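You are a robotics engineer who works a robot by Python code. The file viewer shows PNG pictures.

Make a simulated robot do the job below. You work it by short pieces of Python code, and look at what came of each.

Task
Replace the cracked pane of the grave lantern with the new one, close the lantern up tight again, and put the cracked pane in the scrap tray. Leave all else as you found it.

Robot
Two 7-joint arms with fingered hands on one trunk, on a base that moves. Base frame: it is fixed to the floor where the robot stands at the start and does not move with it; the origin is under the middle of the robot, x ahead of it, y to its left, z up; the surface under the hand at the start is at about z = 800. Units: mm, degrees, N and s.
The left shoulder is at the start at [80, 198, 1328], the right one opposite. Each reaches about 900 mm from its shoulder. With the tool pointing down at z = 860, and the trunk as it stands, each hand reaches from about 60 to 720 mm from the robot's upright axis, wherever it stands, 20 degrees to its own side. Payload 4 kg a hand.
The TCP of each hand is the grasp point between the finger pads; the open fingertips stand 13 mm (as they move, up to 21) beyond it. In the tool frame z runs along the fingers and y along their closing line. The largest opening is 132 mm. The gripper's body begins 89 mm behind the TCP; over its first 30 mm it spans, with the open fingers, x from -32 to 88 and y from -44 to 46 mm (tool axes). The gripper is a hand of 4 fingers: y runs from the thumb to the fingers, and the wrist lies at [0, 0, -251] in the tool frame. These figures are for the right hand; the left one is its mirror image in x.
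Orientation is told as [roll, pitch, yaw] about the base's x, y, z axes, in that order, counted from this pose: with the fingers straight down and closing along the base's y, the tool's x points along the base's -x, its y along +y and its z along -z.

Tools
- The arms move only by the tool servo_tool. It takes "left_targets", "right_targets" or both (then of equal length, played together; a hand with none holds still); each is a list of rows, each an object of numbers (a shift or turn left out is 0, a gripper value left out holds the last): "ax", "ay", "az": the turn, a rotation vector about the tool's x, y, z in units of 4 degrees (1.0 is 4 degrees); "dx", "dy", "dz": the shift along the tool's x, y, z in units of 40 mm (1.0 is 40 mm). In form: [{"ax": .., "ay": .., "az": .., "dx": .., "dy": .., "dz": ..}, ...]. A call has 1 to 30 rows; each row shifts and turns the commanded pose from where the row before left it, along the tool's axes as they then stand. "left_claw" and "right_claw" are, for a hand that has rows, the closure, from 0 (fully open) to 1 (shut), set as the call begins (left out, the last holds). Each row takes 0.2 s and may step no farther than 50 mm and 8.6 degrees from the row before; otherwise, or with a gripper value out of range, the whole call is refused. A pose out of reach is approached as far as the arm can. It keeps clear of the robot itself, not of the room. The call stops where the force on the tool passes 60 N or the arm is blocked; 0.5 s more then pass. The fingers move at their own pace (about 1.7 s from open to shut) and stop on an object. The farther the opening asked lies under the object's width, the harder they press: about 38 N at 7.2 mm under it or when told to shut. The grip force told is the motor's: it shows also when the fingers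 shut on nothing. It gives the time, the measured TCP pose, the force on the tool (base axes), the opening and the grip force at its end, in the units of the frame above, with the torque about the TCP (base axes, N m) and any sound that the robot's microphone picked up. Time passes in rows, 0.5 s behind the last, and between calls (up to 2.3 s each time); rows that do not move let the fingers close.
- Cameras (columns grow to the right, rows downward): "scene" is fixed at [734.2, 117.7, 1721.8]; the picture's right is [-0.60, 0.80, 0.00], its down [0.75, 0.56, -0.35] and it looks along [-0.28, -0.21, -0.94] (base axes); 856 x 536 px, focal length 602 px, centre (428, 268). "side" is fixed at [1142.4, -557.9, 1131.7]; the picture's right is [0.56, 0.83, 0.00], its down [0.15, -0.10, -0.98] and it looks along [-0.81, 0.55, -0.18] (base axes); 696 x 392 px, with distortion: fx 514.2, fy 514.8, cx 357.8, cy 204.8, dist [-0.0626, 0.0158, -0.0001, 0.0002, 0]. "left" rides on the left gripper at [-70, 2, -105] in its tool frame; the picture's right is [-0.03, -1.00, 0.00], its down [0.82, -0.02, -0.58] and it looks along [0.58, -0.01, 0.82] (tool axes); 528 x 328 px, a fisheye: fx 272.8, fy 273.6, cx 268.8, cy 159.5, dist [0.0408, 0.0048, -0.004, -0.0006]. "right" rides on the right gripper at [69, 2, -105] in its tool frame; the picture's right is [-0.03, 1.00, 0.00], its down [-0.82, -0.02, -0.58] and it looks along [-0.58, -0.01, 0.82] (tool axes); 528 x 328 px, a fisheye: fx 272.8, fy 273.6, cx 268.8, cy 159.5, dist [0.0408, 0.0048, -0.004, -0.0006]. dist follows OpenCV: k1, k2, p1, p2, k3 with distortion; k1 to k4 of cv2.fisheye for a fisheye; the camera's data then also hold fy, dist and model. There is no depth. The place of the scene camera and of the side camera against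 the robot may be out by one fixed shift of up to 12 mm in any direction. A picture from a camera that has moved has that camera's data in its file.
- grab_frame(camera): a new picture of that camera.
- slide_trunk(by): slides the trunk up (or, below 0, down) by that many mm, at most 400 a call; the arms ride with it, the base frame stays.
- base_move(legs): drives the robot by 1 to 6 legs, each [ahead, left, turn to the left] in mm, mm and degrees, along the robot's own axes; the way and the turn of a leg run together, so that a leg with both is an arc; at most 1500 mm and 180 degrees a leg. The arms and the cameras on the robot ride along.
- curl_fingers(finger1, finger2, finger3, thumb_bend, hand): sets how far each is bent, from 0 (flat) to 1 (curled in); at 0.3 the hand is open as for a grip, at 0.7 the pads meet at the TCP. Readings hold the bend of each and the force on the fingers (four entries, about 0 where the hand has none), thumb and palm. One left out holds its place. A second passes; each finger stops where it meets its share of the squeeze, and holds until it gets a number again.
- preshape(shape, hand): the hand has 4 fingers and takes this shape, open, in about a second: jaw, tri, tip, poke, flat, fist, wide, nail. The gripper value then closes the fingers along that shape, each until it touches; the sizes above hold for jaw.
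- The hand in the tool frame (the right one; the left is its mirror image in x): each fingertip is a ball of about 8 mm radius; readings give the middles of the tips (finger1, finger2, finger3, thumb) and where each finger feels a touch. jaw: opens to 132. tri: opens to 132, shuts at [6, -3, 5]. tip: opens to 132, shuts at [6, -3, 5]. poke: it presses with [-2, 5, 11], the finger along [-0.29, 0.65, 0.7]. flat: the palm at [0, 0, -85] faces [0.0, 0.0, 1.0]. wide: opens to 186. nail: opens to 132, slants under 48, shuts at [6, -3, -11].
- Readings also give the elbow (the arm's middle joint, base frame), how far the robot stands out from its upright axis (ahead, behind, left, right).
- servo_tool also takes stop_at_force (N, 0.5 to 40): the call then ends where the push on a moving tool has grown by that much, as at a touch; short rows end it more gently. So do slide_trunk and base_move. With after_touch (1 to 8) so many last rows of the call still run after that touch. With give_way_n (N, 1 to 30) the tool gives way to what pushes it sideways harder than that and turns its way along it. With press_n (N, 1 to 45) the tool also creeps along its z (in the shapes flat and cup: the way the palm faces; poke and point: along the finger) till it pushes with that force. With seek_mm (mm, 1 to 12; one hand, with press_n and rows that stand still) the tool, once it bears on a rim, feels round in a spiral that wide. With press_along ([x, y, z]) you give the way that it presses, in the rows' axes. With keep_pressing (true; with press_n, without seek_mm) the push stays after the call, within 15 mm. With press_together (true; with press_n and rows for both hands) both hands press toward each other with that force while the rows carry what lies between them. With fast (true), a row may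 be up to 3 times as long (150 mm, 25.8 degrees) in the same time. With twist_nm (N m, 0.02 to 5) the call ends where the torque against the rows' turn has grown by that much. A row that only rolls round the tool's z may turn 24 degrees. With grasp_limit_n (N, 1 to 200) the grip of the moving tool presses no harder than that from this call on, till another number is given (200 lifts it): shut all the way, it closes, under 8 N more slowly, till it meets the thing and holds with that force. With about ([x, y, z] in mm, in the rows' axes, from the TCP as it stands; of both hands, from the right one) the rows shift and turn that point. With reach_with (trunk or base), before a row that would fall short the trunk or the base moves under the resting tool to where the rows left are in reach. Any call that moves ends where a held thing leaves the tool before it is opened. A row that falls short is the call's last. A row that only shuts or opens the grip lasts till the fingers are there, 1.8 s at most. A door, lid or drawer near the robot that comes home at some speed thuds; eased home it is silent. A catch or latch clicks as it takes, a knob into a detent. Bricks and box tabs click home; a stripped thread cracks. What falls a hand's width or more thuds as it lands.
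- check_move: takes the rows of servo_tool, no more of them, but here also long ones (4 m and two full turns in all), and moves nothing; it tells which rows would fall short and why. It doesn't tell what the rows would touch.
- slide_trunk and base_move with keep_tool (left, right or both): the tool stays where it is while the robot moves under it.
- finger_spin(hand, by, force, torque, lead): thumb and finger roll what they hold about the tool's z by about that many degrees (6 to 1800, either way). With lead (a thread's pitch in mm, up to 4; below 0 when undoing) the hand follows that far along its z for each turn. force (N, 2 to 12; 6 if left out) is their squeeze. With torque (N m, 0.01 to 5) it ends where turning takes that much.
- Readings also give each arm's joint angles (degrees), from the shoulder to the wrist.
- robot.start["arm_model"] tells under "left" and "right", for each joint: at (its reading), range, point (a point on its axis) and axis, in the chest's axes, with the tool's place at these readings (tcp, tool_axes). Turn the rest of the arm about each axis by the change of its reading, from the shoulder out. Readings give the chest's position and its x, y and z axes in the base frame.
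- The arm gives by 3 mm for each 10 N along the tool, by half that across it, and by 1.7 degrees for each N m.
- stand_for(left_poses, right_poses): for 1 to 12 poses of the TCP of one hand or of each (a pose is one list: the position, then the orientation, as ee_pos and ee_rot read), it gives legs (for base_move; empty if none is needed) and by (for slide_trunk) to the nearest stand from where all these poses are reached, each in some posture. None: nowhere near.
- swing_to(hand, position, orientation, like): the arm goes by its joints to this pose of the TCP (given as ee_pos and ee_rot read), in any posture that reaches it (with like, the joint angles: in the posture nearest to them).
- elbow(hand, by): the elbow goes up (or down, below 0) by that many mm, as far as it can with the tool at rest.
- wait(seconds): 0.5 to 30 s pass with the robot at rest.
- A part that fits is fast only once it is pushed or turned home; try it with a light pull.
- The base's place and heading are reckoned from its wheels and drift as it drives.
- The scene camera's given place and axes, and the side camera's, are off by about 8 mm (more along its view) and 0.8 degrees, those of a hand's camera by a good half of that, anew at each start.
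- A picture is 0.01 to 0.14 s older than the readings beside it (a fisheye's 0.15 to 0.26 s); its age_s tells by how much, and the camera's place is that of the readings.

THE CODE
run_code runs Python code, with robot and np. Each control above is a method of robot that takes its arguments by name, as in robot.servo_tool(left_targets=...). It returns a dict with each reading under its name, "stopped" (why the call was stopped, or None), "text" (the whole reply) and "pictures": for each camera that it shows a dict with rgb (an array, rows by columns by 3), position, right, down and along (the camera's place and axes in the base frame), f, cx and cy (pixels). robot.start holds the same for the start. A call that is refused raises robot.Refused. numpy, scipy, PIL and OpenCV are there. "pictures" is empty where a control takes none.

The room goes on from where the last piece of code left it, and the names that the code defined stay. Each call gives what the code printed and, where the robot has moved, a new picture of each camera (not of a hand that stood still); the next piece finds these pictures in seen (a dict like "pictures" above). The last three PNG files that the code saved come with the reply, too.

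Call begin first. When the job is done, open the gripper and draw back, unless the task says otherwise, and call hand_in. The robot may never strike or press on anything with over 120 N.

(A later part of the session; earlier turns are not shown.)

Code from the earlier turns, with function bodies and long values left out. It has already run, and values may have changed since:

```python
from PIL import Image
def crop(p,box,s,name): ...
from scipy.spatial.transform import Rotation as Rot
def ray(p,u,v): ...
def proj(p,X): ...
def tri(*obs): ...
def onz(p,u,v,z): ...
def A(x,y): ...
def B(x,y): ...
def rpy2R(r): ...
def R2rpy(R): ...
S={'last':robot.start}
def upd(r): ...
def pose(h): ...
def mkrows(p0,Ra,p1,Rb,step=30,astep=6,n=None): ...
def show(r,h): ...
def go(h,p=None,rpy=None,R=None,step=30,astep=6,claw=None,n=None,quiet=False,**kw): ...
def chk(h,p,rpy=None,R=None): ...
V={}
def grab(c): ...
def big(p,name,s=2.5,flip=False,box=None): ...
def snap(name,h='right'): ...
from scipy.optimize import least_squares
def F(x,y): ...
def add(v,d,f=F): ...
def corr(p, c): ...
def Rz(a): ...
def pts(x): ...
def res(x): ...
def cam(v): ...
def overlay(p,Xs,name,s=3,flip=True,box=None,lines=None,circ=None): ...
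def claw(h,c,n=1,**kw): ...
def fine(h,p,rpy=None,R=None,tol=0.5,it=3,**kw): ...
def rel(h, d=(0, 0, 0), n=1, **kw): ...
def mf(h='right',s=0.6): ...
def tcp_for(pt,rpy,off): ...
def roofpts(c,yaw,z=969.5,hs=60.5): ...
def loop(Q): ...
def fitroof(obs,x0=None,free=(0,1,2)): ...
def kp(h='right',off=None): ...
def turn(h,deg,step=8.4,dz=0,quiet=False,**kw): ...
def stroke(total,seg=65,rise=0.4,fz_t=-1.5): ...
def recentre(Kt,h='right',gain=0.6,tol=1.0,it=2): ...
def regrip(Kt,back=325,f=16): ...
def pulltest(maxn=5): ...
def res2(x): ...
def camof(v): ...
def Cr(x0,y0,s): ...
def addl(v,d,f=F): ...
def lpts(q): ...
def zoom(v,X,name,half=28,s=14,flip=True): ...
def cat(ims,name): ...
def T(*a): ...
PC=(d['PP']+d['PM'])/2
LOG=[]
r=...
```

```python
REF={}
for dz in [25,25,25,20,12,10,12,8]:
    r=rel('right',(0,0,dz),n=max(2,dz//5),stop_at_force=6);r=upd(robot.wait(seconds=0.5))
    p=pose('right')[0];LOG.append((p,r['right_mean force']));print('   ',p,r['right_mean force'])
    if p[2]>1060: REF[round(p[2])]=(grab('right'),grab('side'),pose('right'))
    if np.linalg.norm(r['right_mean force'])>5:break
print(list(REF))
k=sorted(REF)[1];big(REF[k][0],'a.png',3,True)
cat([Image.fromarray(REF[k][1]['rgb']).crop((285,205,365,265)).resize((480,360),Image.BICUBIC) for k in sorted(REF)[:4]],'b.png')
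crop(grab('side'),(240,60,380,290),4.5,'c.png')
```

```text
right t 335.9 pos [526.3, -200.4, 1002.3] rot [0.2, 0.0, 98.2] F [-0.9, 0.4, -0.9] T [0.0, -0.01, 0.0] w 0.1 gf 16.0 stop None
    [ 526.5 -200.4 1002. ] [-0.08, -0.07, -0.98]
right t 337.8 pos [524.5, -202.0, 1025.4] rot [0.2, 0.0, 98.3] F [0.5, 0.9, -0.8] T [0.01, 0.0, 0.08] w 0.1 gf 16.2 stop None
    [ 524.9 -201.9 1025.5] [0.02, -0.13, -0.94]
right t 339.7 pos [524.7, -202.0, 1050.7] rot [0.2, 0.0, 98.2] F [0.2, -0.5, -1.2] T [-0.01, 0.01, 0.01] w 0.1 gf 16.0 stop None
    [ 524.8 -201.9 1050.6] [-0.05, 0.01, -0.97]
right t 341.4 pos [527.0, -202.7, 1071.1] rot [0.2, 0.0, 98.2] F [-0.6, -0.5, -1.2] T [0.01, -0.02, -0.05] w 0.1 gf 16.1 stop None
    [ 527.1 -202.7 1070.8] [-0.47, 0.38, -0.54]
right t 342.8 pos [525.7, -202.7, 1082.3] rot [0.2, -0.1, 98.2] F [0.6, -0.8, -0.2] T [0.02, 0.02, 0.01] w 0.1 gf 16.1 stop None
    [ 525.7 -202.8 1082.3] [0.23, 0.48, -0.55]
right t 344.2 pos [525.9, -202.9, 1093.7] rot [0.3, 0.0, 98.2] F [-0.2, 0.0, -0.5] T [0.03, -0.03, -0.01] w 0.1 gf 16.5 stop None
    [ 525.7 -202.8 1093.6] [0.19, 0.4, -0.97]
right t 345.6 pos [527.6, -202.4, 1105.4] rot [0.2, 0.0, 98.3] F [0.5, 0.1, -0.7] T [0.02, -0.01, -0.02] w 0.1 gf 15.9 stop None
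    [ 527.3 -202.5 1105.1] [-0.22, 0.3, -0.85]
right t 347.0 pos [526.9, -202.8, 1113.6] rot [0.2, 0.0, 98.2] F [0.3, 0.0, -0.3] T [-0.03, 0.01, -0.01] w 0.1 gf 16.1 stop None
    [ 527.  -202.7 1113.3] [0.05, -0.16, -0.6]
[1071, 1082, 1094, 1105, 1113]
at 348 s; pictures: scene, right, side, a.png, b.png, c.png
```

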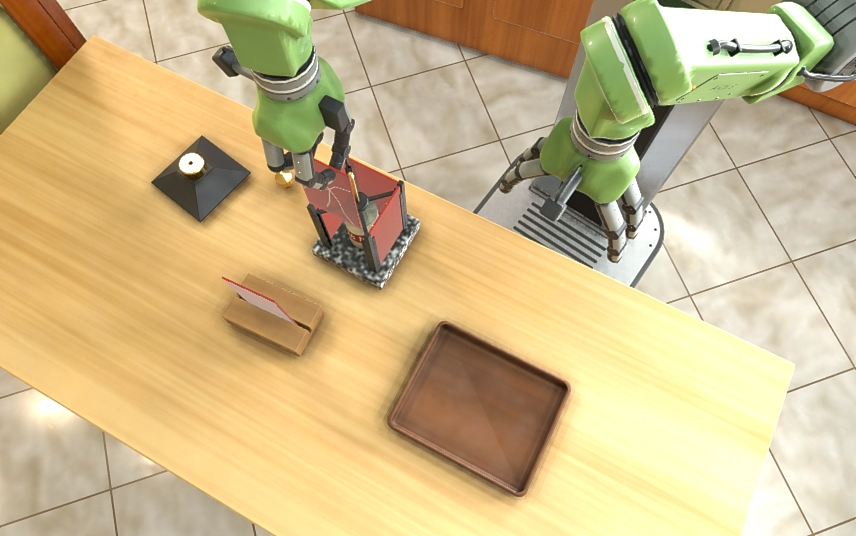

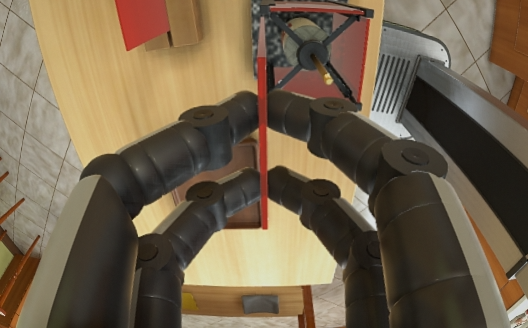

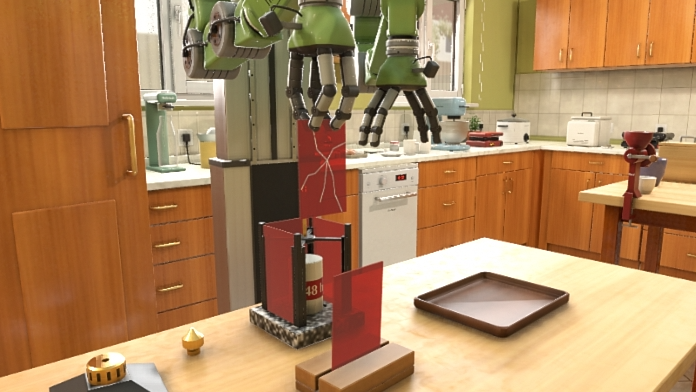

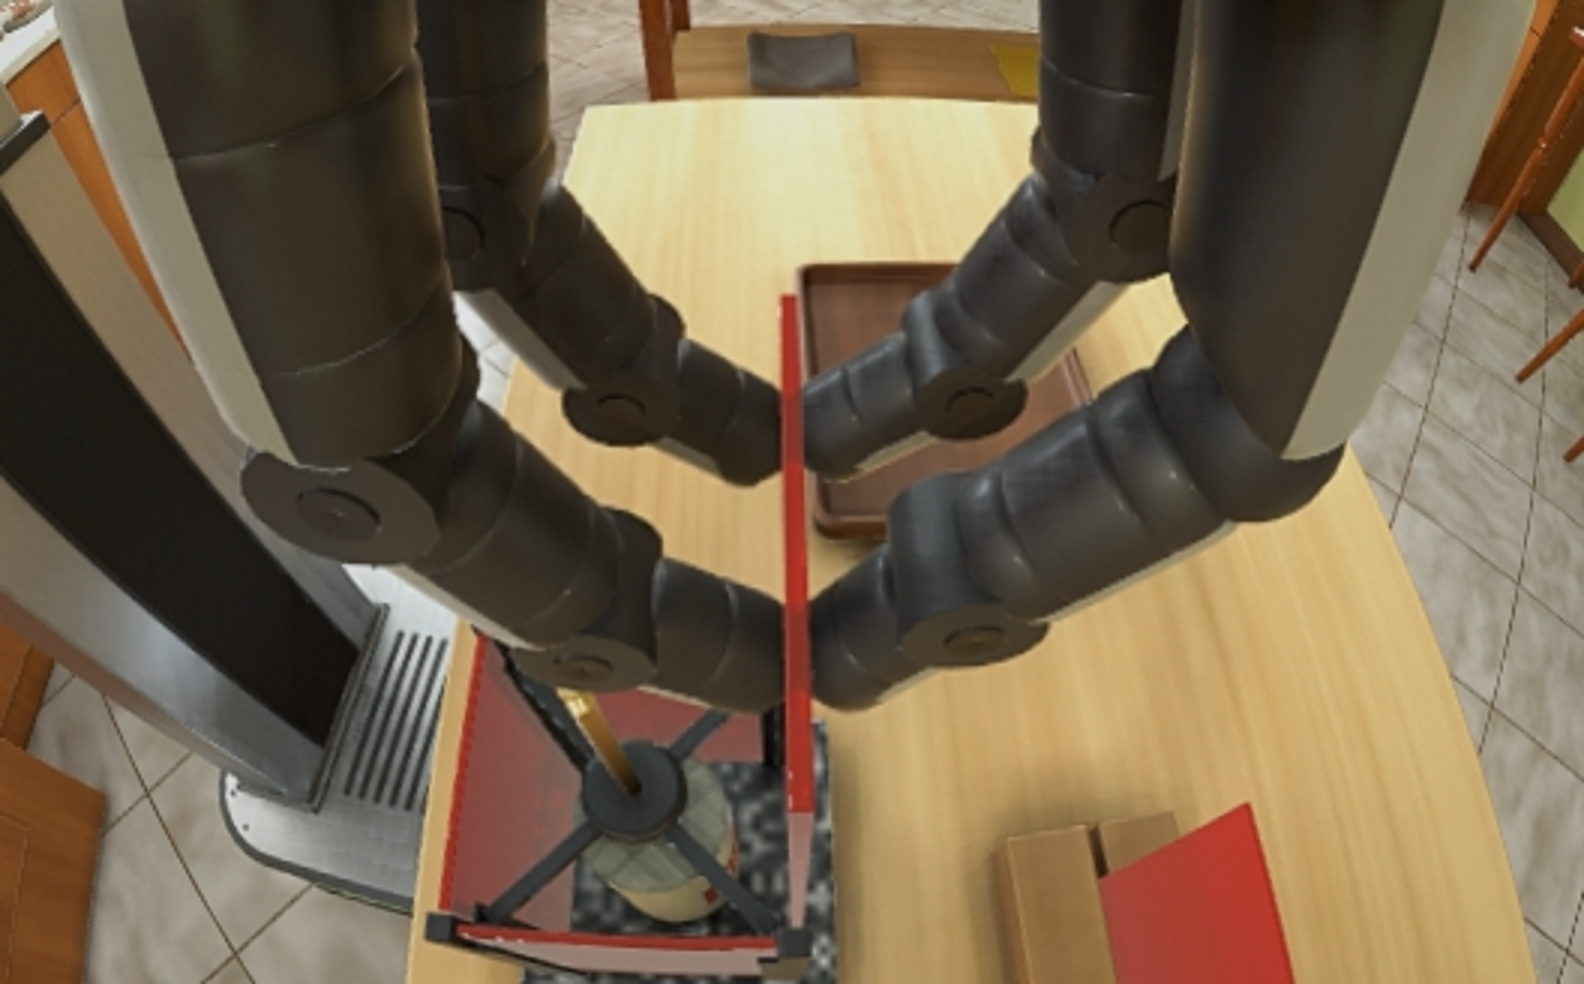

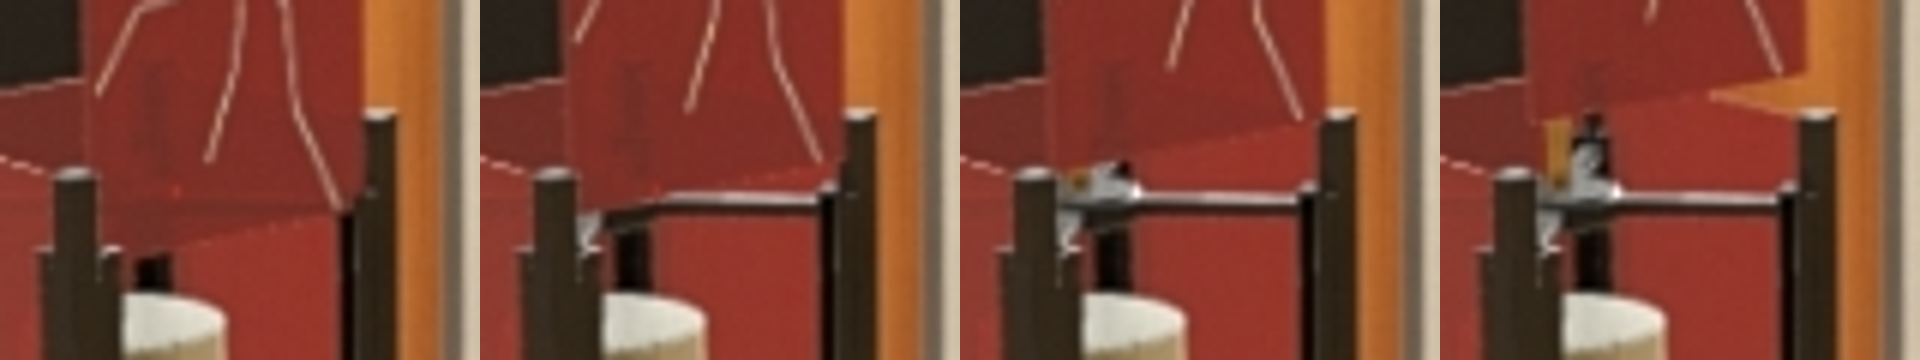

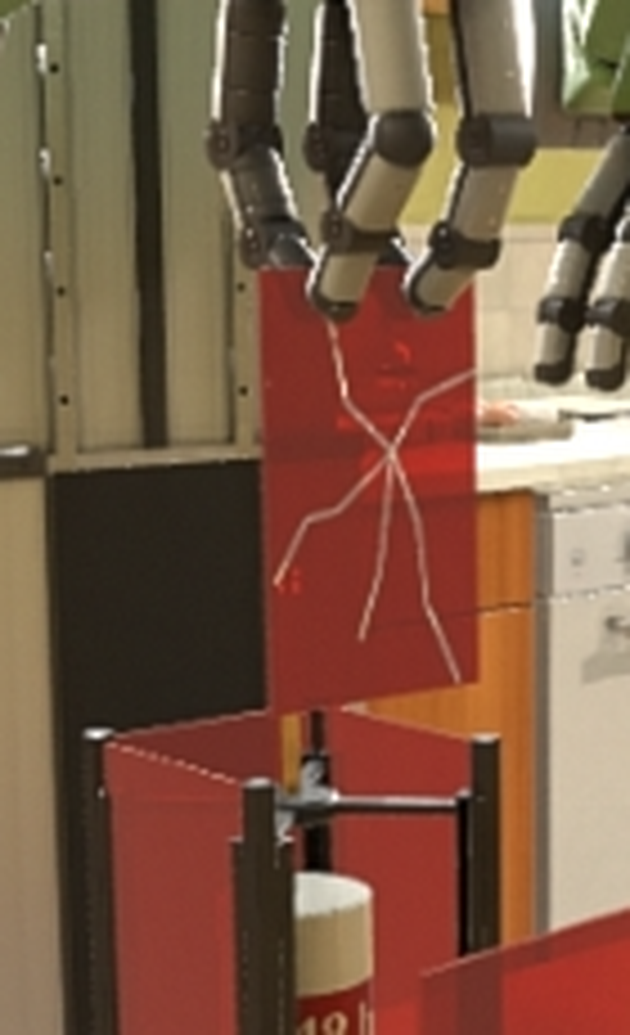

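```python
snap('r35')
RL=np.array([[0,0,-1],[1,0,0],[0,-1,0]],float).T
print(np.linalg.det(RL),R2rpy(RL))
print(chk('left',[420,220,1080],[0,0,90]))
print(chk('left',[470,150,1020],R=RL))
print(robot.stand_for(left_poses=[[480,45,1018]+list(map(float,R2rpy(RL)))],right_poses=[[480,20,1080,0,0,90]]))
```

```text
solution.py:74: UserWarning: Gimbal lock detected. Setting third angle to zero since it is not possible to uniquely determine all angles.
1.0 [-90. -90.   0.]
left hand would fall short: row 7 (row 7: joint 3, 6 at its end (1 is at the shoulder); short by 7.0 mm and 4.0 degrees; no clear posture reaches the last pose from here; it does with the base 0.0 mm ahead and 100.0 to the left; it does with the tool turned by [0.0, -15.0, 0.0] degrees about the base axes; with reach_with the robot looks for a place from which the rows are in reach)
left fingertips at the last pose, as now bent (base frame): [[344.0, 238.0, 1075.0], [344.0, 202.0, 1075.0], [492.0, 202.0, 1075.0], [492.0, 238.0, 1075.0]]
left hand would fall short: row 7, 8, 9, 10, 11, 12, 13, 14, 15, 16 (row 7: joint 5 at its end (1 is at the shoulder); short by 6.0 mm and 6.0 degrees; another posture of the arm reaches the last pose; with reach_with the robot looks for a place from which the rows are in reach)
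left fingertips at the last pose, as now bent (base frame): [[543.0, 144.0, 1039.0], [543.0, 144.0, 1003.0], [395.0, 144.0, 1003.0], [395.0, 145.0, 1039.0]]
{'stopped': None, 'text': 'legs: [[0.0, 150.0, 0.0], [0.0, 0.0, -15.0]]\nby: 0.0', 'legs': [[0.0, 150.0, 0.0], [0.0, 0.0, -15.0]], 'by': 0.0, 'pictures': {}}
at 348 s; pictures: scene, side
```

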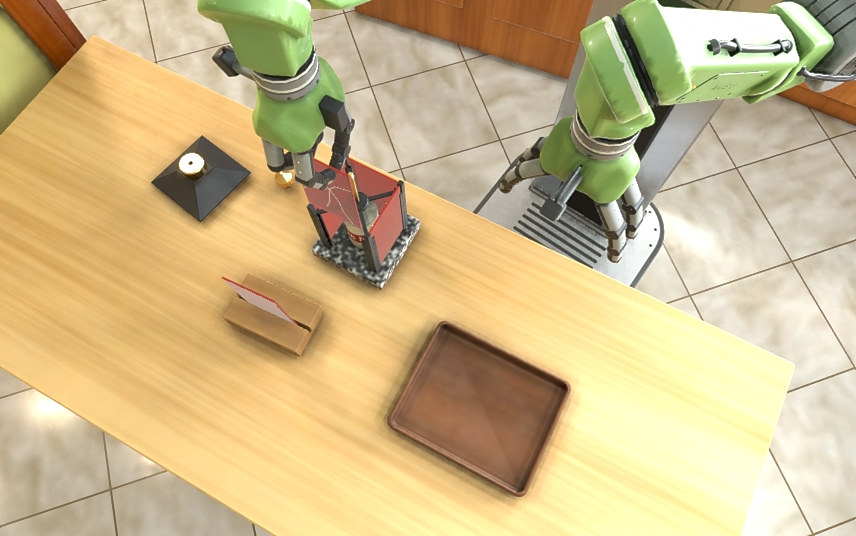

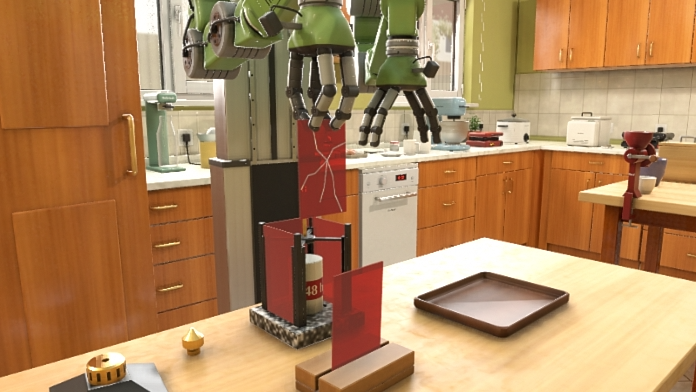

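```python
import warnings;warnings.filterwarnings('ignore')
def handover(c,az,tilt):
    # c: pane centre; az: heading of the pane's plane (towards the left hand); tilt of the pane in its plane
    u=np.array([np.cos(np.radians(az)),np.sin(np.radians(az)),0]);up=np.array([0,0,1.]);t=np.radians(tilt)
    e1=u*np.cos(t)+up*np.sin(t)   # from the pane's centre to the left hand
    e2=up*np.cos(t)-u*np.sin(t)   # to the right hand
    zr=-e2;xr=-e1;Rr=np.stack([xr,np.cross(zr,xr),zr],1)
    zl=-e1;xl=-e2;Rl=np.stack([xl,np.cross(zl,xl),zl],1)
    return np.array(c)+e2*63,Rr,np.array(c)+e1*27,Rl
for c,az,tilt in [([500,30,1000],90,45),([500,30,1000],90,30),([520,0,1000],120,30),([520,0,1000],120,45),([540,0,1000],135,20),([540,30,1020],120,15)]:
    pr,Rr,pl,Rl=handover(c,az,tilt)
    print(c,az,tilt,R2rpy(Rr),R2rpy(Rl))
    print('  R',chk('right',pr,R=Rr).split('\n')[0][:200])
    print('  L',chk('left',pl-Rl[:,2]*90,R=Rl).split('\n')[0][:200])
    print('  L',chk('left',pl,R=Rl).split('\n')[0][:200])
```

```text
[500, 30, 1000] 90 45 [  0. -45.  90.] [  0. -45. -90.]
  R right hand would fall short: row 6 (row 6: joint 5 at its end (1 is at the shoulder); short by 20.0 mm and 4.0 degrees; another posture of the arm reaches the last pose; with reach_with the robot look
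  L left hand would fall short: row 8, 9, 10, 11, 12, 13 (row 8: joint 3, 7 at its end (1 is at the shoulder); short by 10.0 mm and 8.0 degrees; another posture of the arm reaches the last pose; with reac
  L left hand would fall short: row 9, 10, 11, 12, 13 (row 9: joint 5, 7 at its end (1 is at the shoulder); short by 10.0 mm and 8.0 degrees; another posture of the arm reaches the last pose; with reach_w
[500, 30, 1000] 90 30 [  0. -30.  90.] [  0. -60. -90.]
  R every row is in reach
  L left hand would fall short: row 8, 9, 10, 11, 12, 13, 14 (row 8: joint 5, 7 at its end (1 is at the shoulder); short by 8.0 mm and 6.0 degrees; another posture of the arm reaches the last pose; with r
  L left hand would fall short: row 9, 10, 11, 12, 13, 14 (row 9: joint 5, 7 at its end (1 is at the shoulder); short by 9.0 mm and 7.0 degrees; another posture of the arm reaches the last pose; with reac
[520, 0, 1000] 120 30 [  0. -30. 120.] [  0. -60. -60.]
  R every row is in reach
  L left hand would fall short: row 8, 9, 10, 11 (row 8: joint 5 at its end (1 is at the shoulder); short by 7.0 mm and 7.0 degrees; another posture of the arm reaches the last pose; with reach_with the r
  L left hand would fall short: row 7, 8, 9, 10, 11 (row 7: joint 5 at its end (1 is at the shoulder); short by 3.0 mm and 2.0 degrees; another posture of the arm reaches the last pose; with reach_with th
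[520, 0, 1000] 120 45 [  0. -45. 120.] [  0. -45. -60.]
  R every row is in reach
  L left hand would fall short: row 9, 10 (row 9: joint 5, 7 at its end (1 is at the shoulder); short by 4.0 mm and 4.0 degrees; another posture of the arm reaches the last pose; with reach_with the robot
  L left hand would fall short: row 9, 10 (row 9: joint 5 at its end (1 is at the shoulder); short by 13.0 mm and 7.0 degrees; another posture of the arm reaches the last pose; with reach_with the robot l
[540, 0, 1000] 135 20 [  0. -20. 135.] [  0. -70. -45.]
  R every row is in reach
  L left hand would fall short: row 8, 9, 10, 11 (row 8: joint 5 at its end (1 is at the shoulder); short by 7.0 mm and 7.0 degrees; another posture of the arm reaches the last pose; with reach_with the r
  L left hand would fall short: row 7, 8, 9, 10, 11 (row 7: joint 5 at its end (1 is at the shoulder); short by 4.0 mm and 2.0 degrees; another posture of the arm reaches the last pose; with reach_with th
[540, 30, 1020] 120 15 [  0. -15. 120.] [  0. -75. -60.]
  R every row is in reach
  L left hand would fall short: row 7, 8, 9, 10, 11, 12 (row 7: joint 5 at its end (1 is at the shoulder); short by 8.0 mm and 7.0 degrees; another posture of the arm reaches the last pose; with reach_wit
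  L left hand would fall short: row 7, 8, 9, 10, 11, 12 (row 7: joint 5 at its end (1 is at the shoulder); short by 10.0 mm and 6.0 degrees; another posture of the arm reaches the last pose; with reach_wi
at 348 s; pictures: scene, side
```

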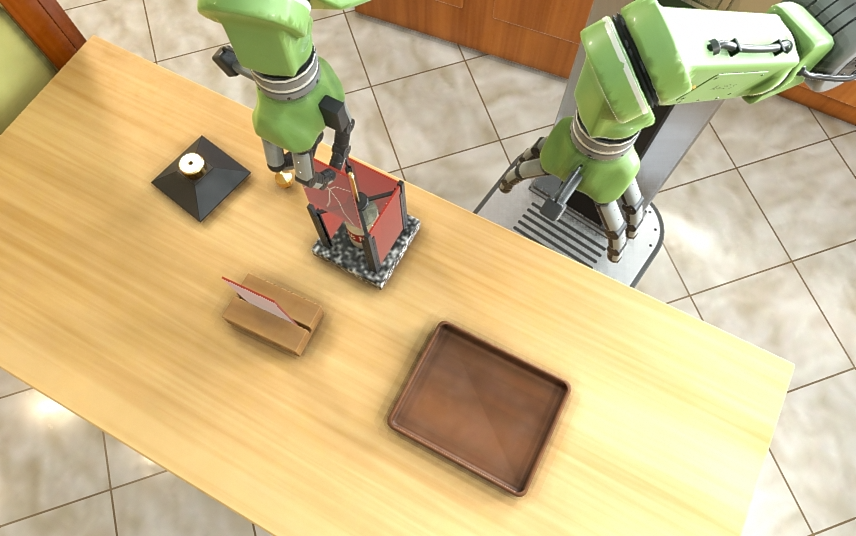

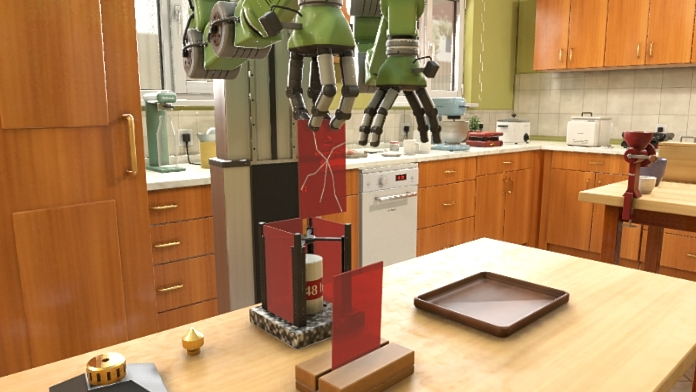

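```python
AM=robot.start['arm_model']
def fk(h,q,chest=None):
    m=AM[h];R=np.eye(3);t=np.zeros(3);P_=[]
    for a,p,q0,qi in zip(m['axis'],m['point'],m['at'],q):
        P_.append(R@np.array(p)+t)
        Ri=Rot.from_rotvec(np.array(a)/np.linalg.norm(a)*np.radians(qi-q0)).as_matrix()
        t=t+R@(np.array(p)-Ri@np.array(p));R=R@Ri
    c=np.array(S['last']['chest position'] if chest is None else chest,float)
    return R@np.array(m['tcp'])+t+c,R@np.array(m['tool_axes']).T,np.array(P_)+c
print(fk('right',S['last']['right_joint angles'])[:2],pose('right'))
def ik(h,p,R,q0,chest=None,w=0.02):
    lo,hi=np.array(AM[h]['range']).T;q0=np.clip(np.array(q0,float),lo+.5,hi-.5)
    def f(q):
        a,b,_=fk(h,q,chest);return np.r_[a-p,np.degrees(Rot.from_matrix(b.T@R).as_rotvec())*3,w*(q-q0)]
    s=least_squares(f,q0,bounds=(lo,hi));return s.x,np.linalg.norm(s.fun[:6])
for c,az,tilt in [([520,0,1000],120,30),([520,30,1000],110,25)]:
    pr,Rr,pl,Rl=handover(c,az,tilt)
    print('R',ik('right',pr,Rr,S['last']['right_joint angles']))
    for flip in (0,1):
        R_=Rl@Rz(180) if flip else Rl
        for sg in (1,-1):
            for j7 in (-100,100):
                print(flip,sg,ik('left',pl,R_,[0,0,60,60,sg*105,sg*120,j7]),ik('left',pl-Rl[:,2]*90,R_,[0,0,60,60,sg*105,sg*120,j7]))
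```

```text
(array([ 524.76, -200.29, 1116.16]), array([[ 0.14, -0.99,  0.  ],
       [-0.99, -0.14, -0.  ],
       [ 0.  , -0.  , -1.  ]])) (array([ 526.9, -202.8, 1113.3]), array([[ 0.14, -0.99, -0.01],
       [-0.99, -0.14, -0.  ],
       [ 0.  ,  0.01, -1.  ]]))
R (array([ -6.69,  15.2 ,  61.1 ,  25.5 , 151.11, 146.03, -73.08]), np.float64(0.012111400060934882))
0 1 (array([ -11.62,   10.18,  -12.02,  127.8 ,  164.  ,  114.82, -164.86]), np.float64(72.07576051599995)) (array([   0.06,    5.84,  -11.98,  140.63,  164.  ,  128.69, -172.  ]), np.float64(67.07962871721803))
0 1 (array([ -4.41,  17.19, -12.03, 120.64, 164.  , 133.31, 172.  ]), np.float64(79.44578397172583)) (array([  8.17,  12.02, -11.99, 133.19, 164.  , 146.52, 165.47]), np.float64(59.27950023280141))
0 -1 (array([   0.56,    1.89,  -10.73,  118.98, -157.79,   90.75, -172.  ]), np.float64(7.585910497228669)) (array([  45.42,   18.64,   -1.8 ,  147.  , -164.  , -164.  , -172.  ]), np.float64(326.8161066784308))
0 -1 (array([ -13.26,   43.88,  -26.  ,    2.  , -164.  , -117.69,  -43.09]), np.float64(188.82920242802888)) (array([  11.42,   47.84,  -26.  ,    2.  , -164.  , -164.  ,   10.2 ]), np.float64(208.91242269508052))
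1 1 (array([-11.63,  10.17, -12.  , 127.8 , 164.  , 114.83,  15.13]), np.float64(72.0557024307845)) (array([  8.15,  12.  , -11.99, 133.22, 164.  , 146.52, -14.51]), np.float64(59.27028289499384))
1 1 (array([-11.64,  10.15, -12.  , 127.81, 164.  , 114.79,  15.18]), np.float64(72.05569256850991)) (array([  8.14,  11.99, -11.99, 133.24, 164.  , 146.49, -14.47]), np.float64(59.270283431723875))
1 -1 (array([   0.79,   46.62,  -26.  ,    2.  , -164.  , -153.36, -172.  ]), np.float64(209.60755714997842)) (array([  11.41,   47.83,  -26.  ,    2.  , -164.  , -164.  , -169.82]), np.float64(208.9280313221073))
1 -1 (array([   1.9 ,  -41.4 ,   75.62,   57.32, -146.23,   78.96,   -5.97]), np.float64(0.058125714646967)) (array([  15.57,  -51.85,   82.06,   67.17, -151.84,   97.73,  -16.  ]), np.float64(0.06382881680335535))
R (array([-11.89,   7.5 ,  65.83,  33.38, 152.78, 139.34, -53.48]), np.float64(0.011748510824929668))
0 1 (array([  -6.8 ,   11.82,  -12.02,  126.69,  164.  ,  121.51, -172.  ]), np.float64(98.28814024271779)) (array([   3.6 ,    7.25,  -12.  ,  137.94,  164.  ,  128.47, -172.  ]), np.float64(107.2489710680557))
0 1 (array([  4.05,  21.91, -12.03, 111.69, 164.  , 147.74, 151.66]), np.float64(86.27950075578217)) (array([ 20.09,  19.37, -11.92, 113.87, 164.  , 164.  , 131.07]), np.float64(56.20164029364913))
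0 -1 (array([   4.45,    3.66,  -11.91,  118.7 , -156.67,   94.84, -172.  ]), np.float64(48.57742129237351)) (array([  34.96,   19.88,  -12.1 ,  121.01, -164.  , -164.  , -172.  ]), np.float64(332.32139374136466))
0 -1 (array([   7.52,   48.74,  -26.  ,    2.  , -164.  , -164.  ,   11.98]), np.float64(194.35298738795433)) (array([  15.13,   49.3 ,  -26.  ,    2.  , -164.  , -164.  ,   13.68]), np.float64(195.71324844827384))
1 1 (array([  4.05,  21.9 , -12.03, 111.72, 164.  , 147.76, -28.35]), np.float64(86.26388922533053)) (array([ 20.08,  19.36, -11.93, 113.92, 164.  , 164.  , -48.91]), np.float64(56.18885583930225))
1 1 (array([  4.04,  21.89, -12.04, 111.74, 164.  , 147.73, -28.3 ]), np.float64(86.26389687814256)) (array([ 20.08,  19.36, -11.93, 113.92, 164.  , 164.  , -48.9 ]), np.float64(56.18886060482519))
1 -1 (array([   7.52,   48.73,  -26.  ,    2.  , -164.  , -164.  , -168.03]), np.float64(194.3252202333183)) (array([  15.12,   49.29,  -26.  ,    2.  , -164.  , -164.  , -166.34]), np.float64(195.72419127648638))
1 -1 (array([  11.04,  -26.9 ,   64.14,   53.48, -145.68,   98.79,  -25.73]), np.float64(0.06261993497751563)) (array([  24.1 ,  -31.89,   73.32,   53.23, -154.41,  117.76,  -37.08]), np.float64(0.07131279099510664))
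at 348 s; pictures: none, as the robot has not moved
```

```python
pr,Rr,pl,Rl=handover([530,0,1000],120,30);Rl=Rl@Rz(180)
print(pr,pl,R2rpy(Rl))
pre=pl-Rl[:,2]*130+[30,30,0]
q,e=ik('left',pre,Rl,[15,-50,80,65,-150,100,-15]);print(pre,q,e)
print(chk('left',[440,290,1050],[0,0,40]))
go('left',[440,290,1050],[0,0,40],step=30)
r=upd(robot.swing_to(hand='left',position=list(map(float,pre)),orientation=list(map(float,R2rpy(Rl))),like=list(map(float,q))));show(r,'left');print(r['left_joint angles'])
```

```text
[ 545.75  -27.28 1054.56] [ 518.31   20.25 1013.5 ] [  0.  60. 120.]
[ 492.02  147.75 1078.5 ] [  24.51  -41.22   82.09   60.07 -156.37  110.65  -23.63] 0.0062616854068389466
every row is in reach
left fingertips at the last pose, as now bent (base frame): [[405.0, 358.0, 1045.0], [377.0, 335.0, 1045.0], [472.0, 222.0, 1046.0], [500.0, 245.0, 1045.0]]
left t 350.9 pos [437.6, 289.2, 1049.3] rot [-0.3, -0.1, 39.7] F [-0.7, 0.6, 0.4] T [0.04, 0.01, 0.02] w 131.8 gf 0.1 stop None
left t 356.5 pos [492.9, 148.5, 1078.3] rot [-0.2, 59.9, 119.6] F [0.2, 0.3, -0.1] T [0.03, 0.01, 0.0] w 131.8 gf 0.1 stop None
[24.6, -42.6, 84.7, 58.2, -156.2, 110.5, -24.5]
at 357 s; pictures: scene, left, side
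```

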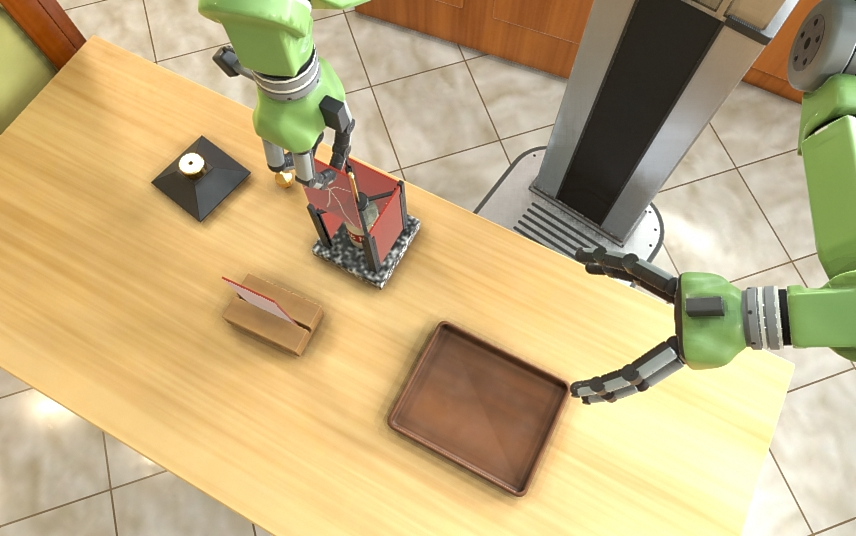

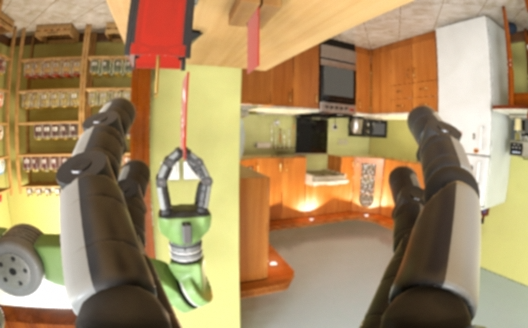

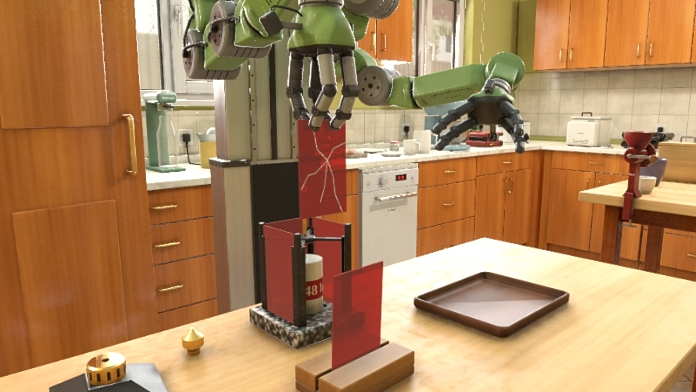

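```python
go('right',[555,-90,1113],[0,0,105],step=15)
go('right',pr,R=Rr,step=12,astep=4);mf()
go('left',pl-Rl[:,2]*55,R=Rl,step=15,claw=0.7)
snap('r36');snap('l1','left');big(V['l1'],'a.png',3,True);big(V['r36'],'b.png',2,True)
V['scene5']=grab('scene');V['side8']=grab('side');crop(V['side8'],(330,30,560,280),4,'c.png')
```

```text
right t 358.7 pos [555.7, -86.8, 1112.4] rot [-0.1, -0.2, 105.0] F [-0.5, 0.1, -0.9] T [0.02, 0.0, 0.0] w 0.1 gf 15.7 stop None
right t 361.7 pos [547.1, -30.2, 1052.3] rot [-0.2, -29.5, 120.0] F [-0.2, -0.3, -0.5] T [-0.05, 0.0, 0.01] w 0.1 gf 16.0 stop None
  meanF [-0.09, -0.08, -0.65] T [-0.04, -0.02, 0.0] pos [547.0, -30.3, 1052.1] [-0.1, -29.5, 120.0] ff [14.4, 14.2, 14.0, 0.0, 14.7, 0.1] [[17.7, 1.0, 4.2], [-17.8, 1.1, 5.1], [-18.0, -2.3, 4.0], [18.0, -2.0, 4.7]]
left t 362.8 pos [493.1, 147.1, 1079.1] rot [0.1, 59.9, 120.0] F [0.6, -0.6, 0.9] T [0.02, 0.0, -0.05] w 115.7 gf 0.1 stop stopped in row 1 (left hand): the arm was blocked (arm near the robot's body); the commanded pose is now the measured one
at 364 s; pictures: scene, right, left, side, a.png, b.png, c.png
```

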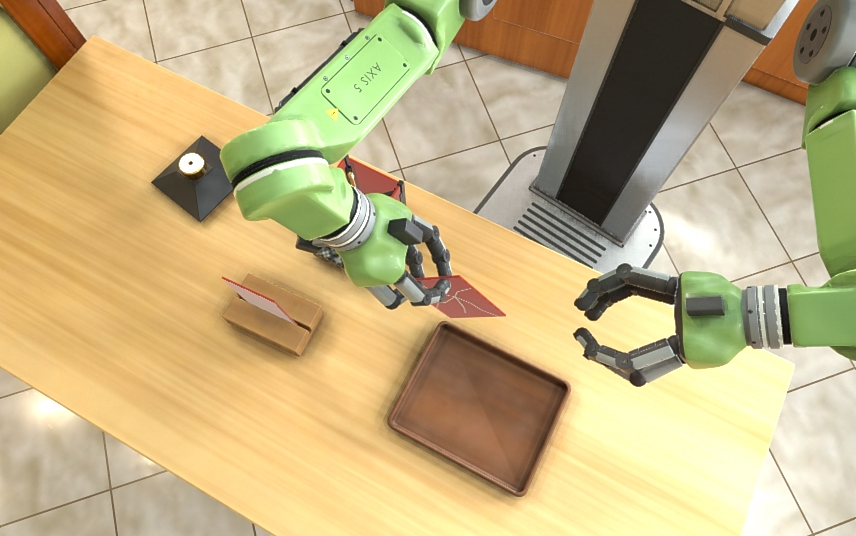

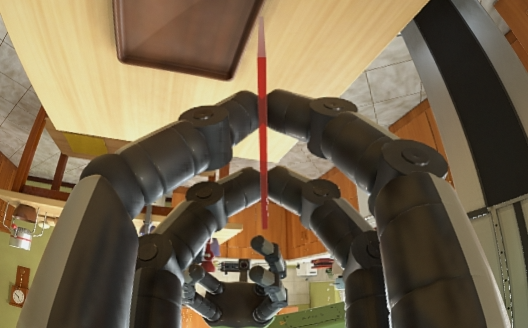

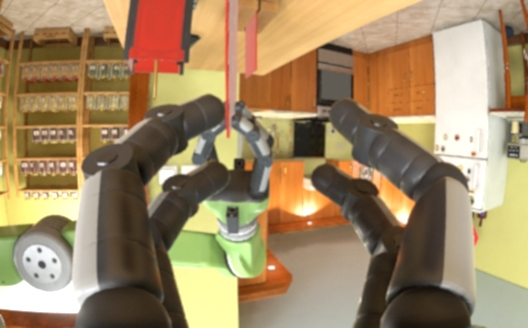

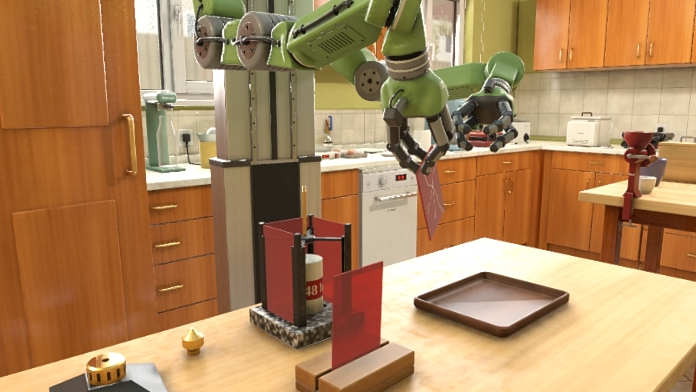

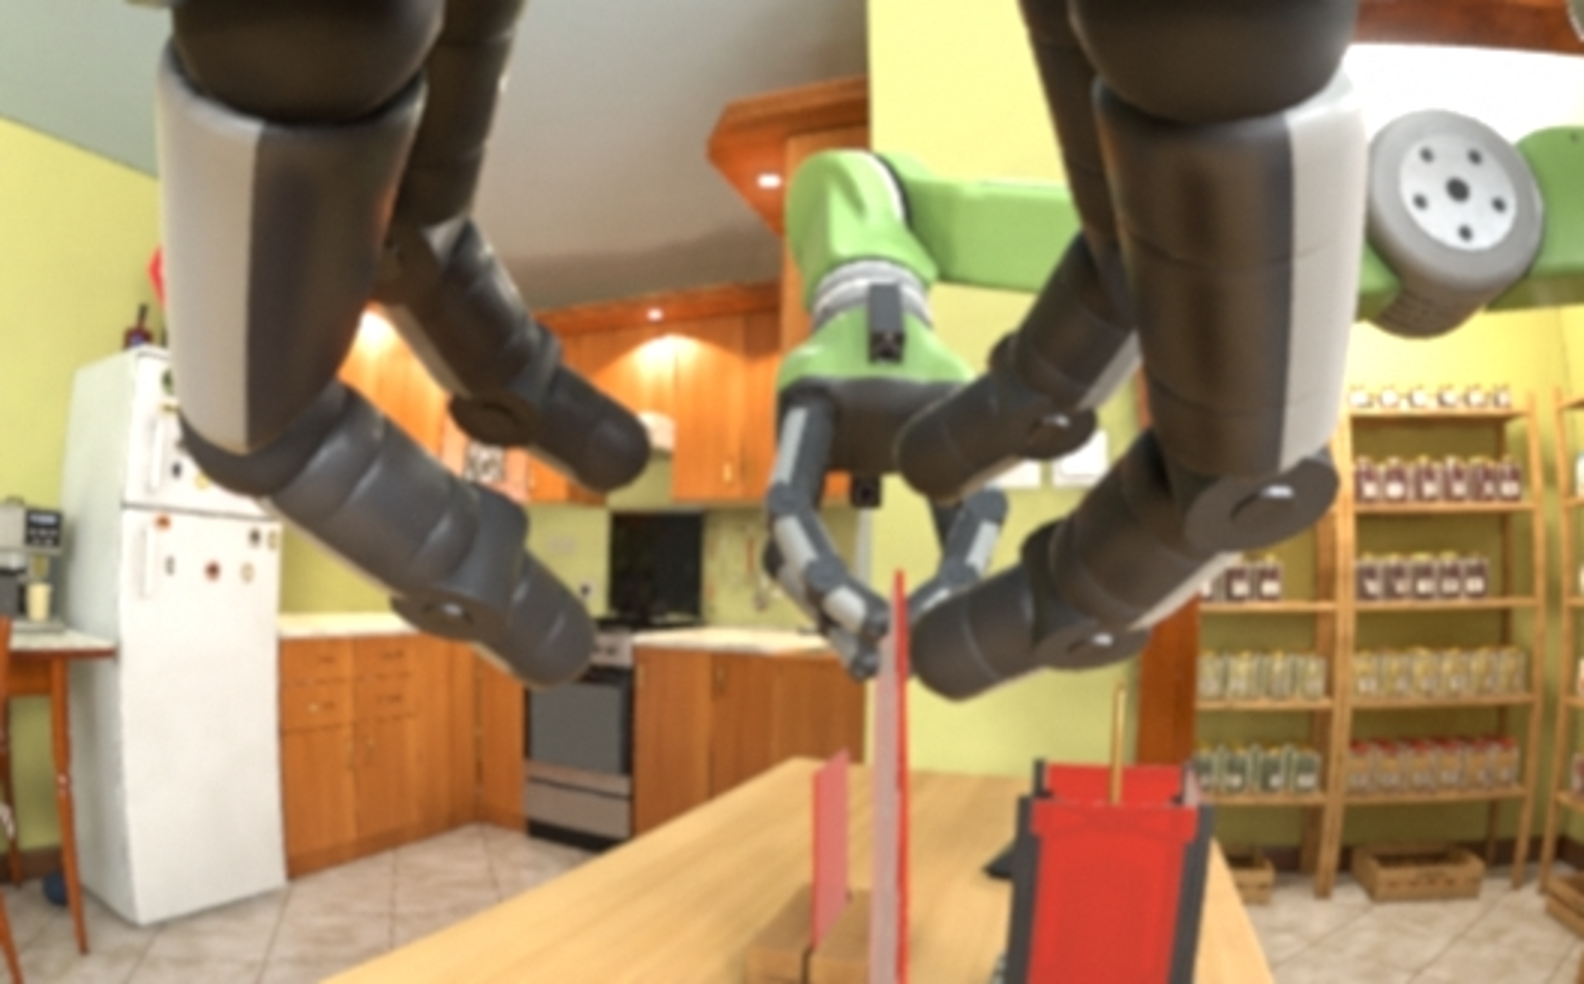

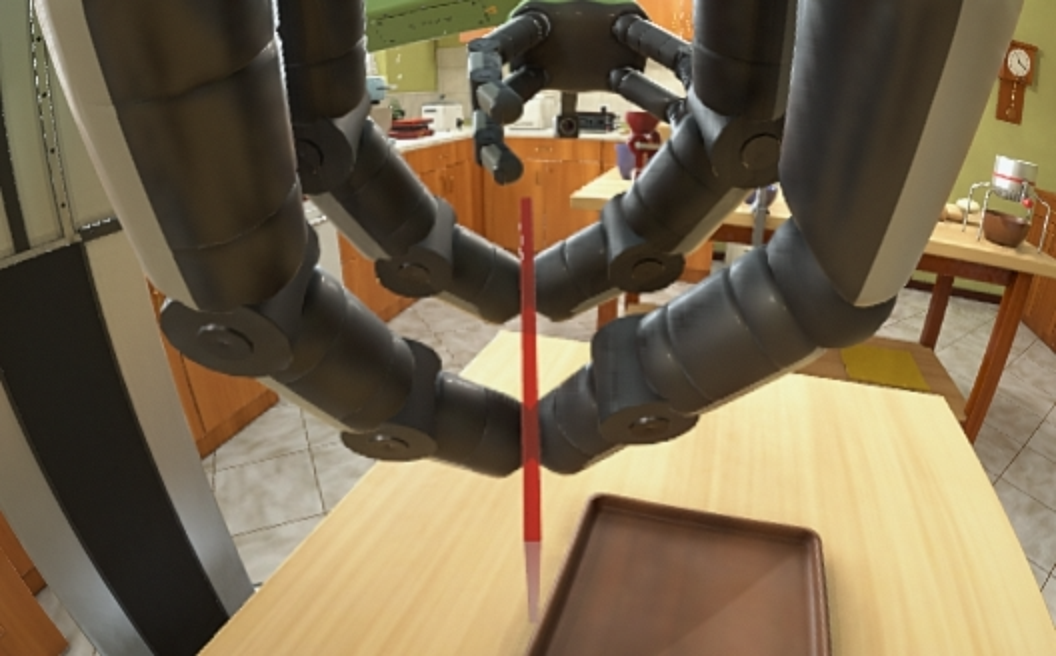

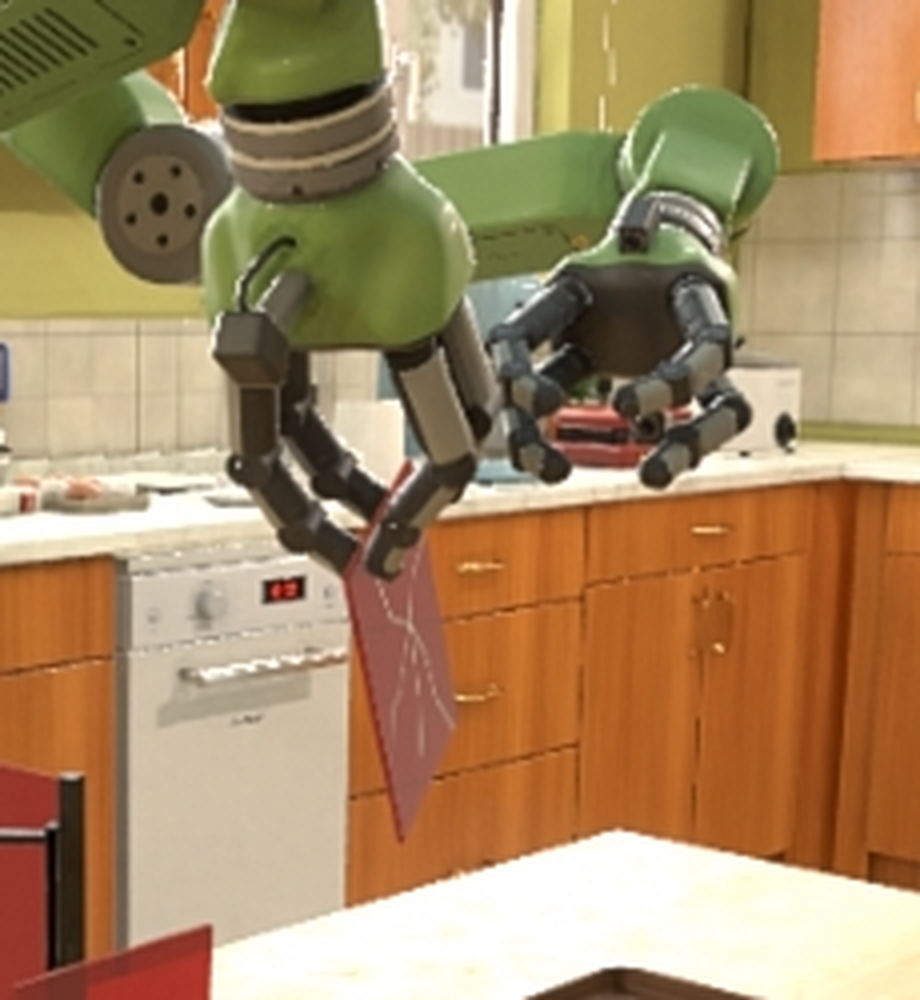

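```python
for dx,dy in [(0,0),(30,20),(50,30),(70,30)]:
    d=np.array([dx,dy,0])
    print(dx,dy,chk('left',pl+d-Rl[:,2]*55,R=Rl).split('\n')[0][:150],'|',chk('left',pl+d,R=Rl).split('\n')[0][:150],'|',chk('right',pr+d,R=Rr).split('\n')[0][:150])
print(S['last']['left_joint angles'],S['last']['left_elbow'])
```

```text
0 0 every row is in reach | every row is in reach | every row is in reach
30 20 every row is in reach | every row is in reach | every row is in reach
50 30 every row is in reach | every row is in reach | every row is in reach
70 30 every row is in reach | every row is in reach | every row is in reach
[24.6, -43.7, 86.1, 56.0, -155.4, 108.8, -25.1] [103.2, 206.8, 1194.5]
at 364 s; pictures: scene, side
```

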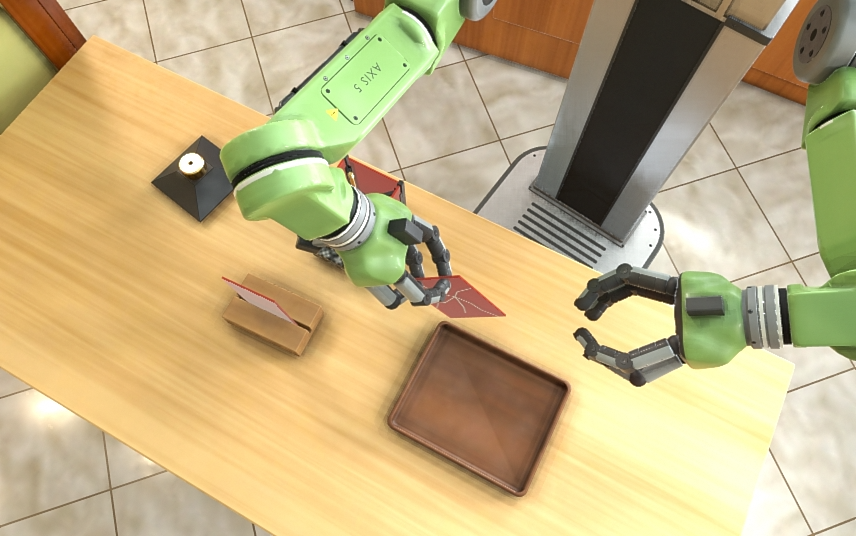

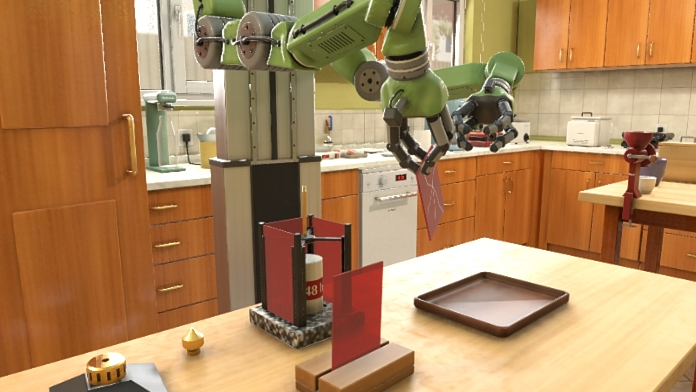

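```python
d=np.array([50,20,0.]);pr=pr+d;pl=pl+d
r=go('left',pose('left')[0]+[45,10,-10],R=Rl,step=15);print(r['left_joint angles'])
if not r['stopped']:
    go('right',pr,R=Rr,step=12)
    r=go('left',pl-Rl[:,2]*50,R=Rl,step=15);print(r['left_joint angles'])
snap('r36');snap('l1','left');big(V['l1'],'a.png',3,True)
V['scene5']=grab('scene');V['side8']=grab('side');crop(V['scene5'],(380,230,640,420),4,'c.png')
```

```text
left t 365.6 pos [537.6, 159.1, 1068.9] rot [0.1, 59.9, 120.0] F [-0.8, 0.5, 0.2] T [0.01, -0.02, -0.01] w 39.0 gf 0.1 stop None
[23.3, -29.8, 80.6, 46.3, -154.3, 106.3, -24.4]
right t 367.2 pos [595.8, -6.3, 1053.0] rot [-0.2, -30.2, 120.2] F [0.0, 0.2, -1.4] T [-0.04, 0.02, 0.02] w 0.1 gf 16.5 stop None
left t 368.9 pos [545.0, 76.5, 1038.9] rot [0.1, 59.9, 120.0] F [-1.5, -0.4, 0.5] T [0.01, 0.01, 0.0] w 39.0 gf 0.0 stop None
[10.5, -32.7, 77.6, 48.6, -148.7, 89.4, -13.3]
at 370 s; pictures: scene, right, left, side, a.png, c.png
```

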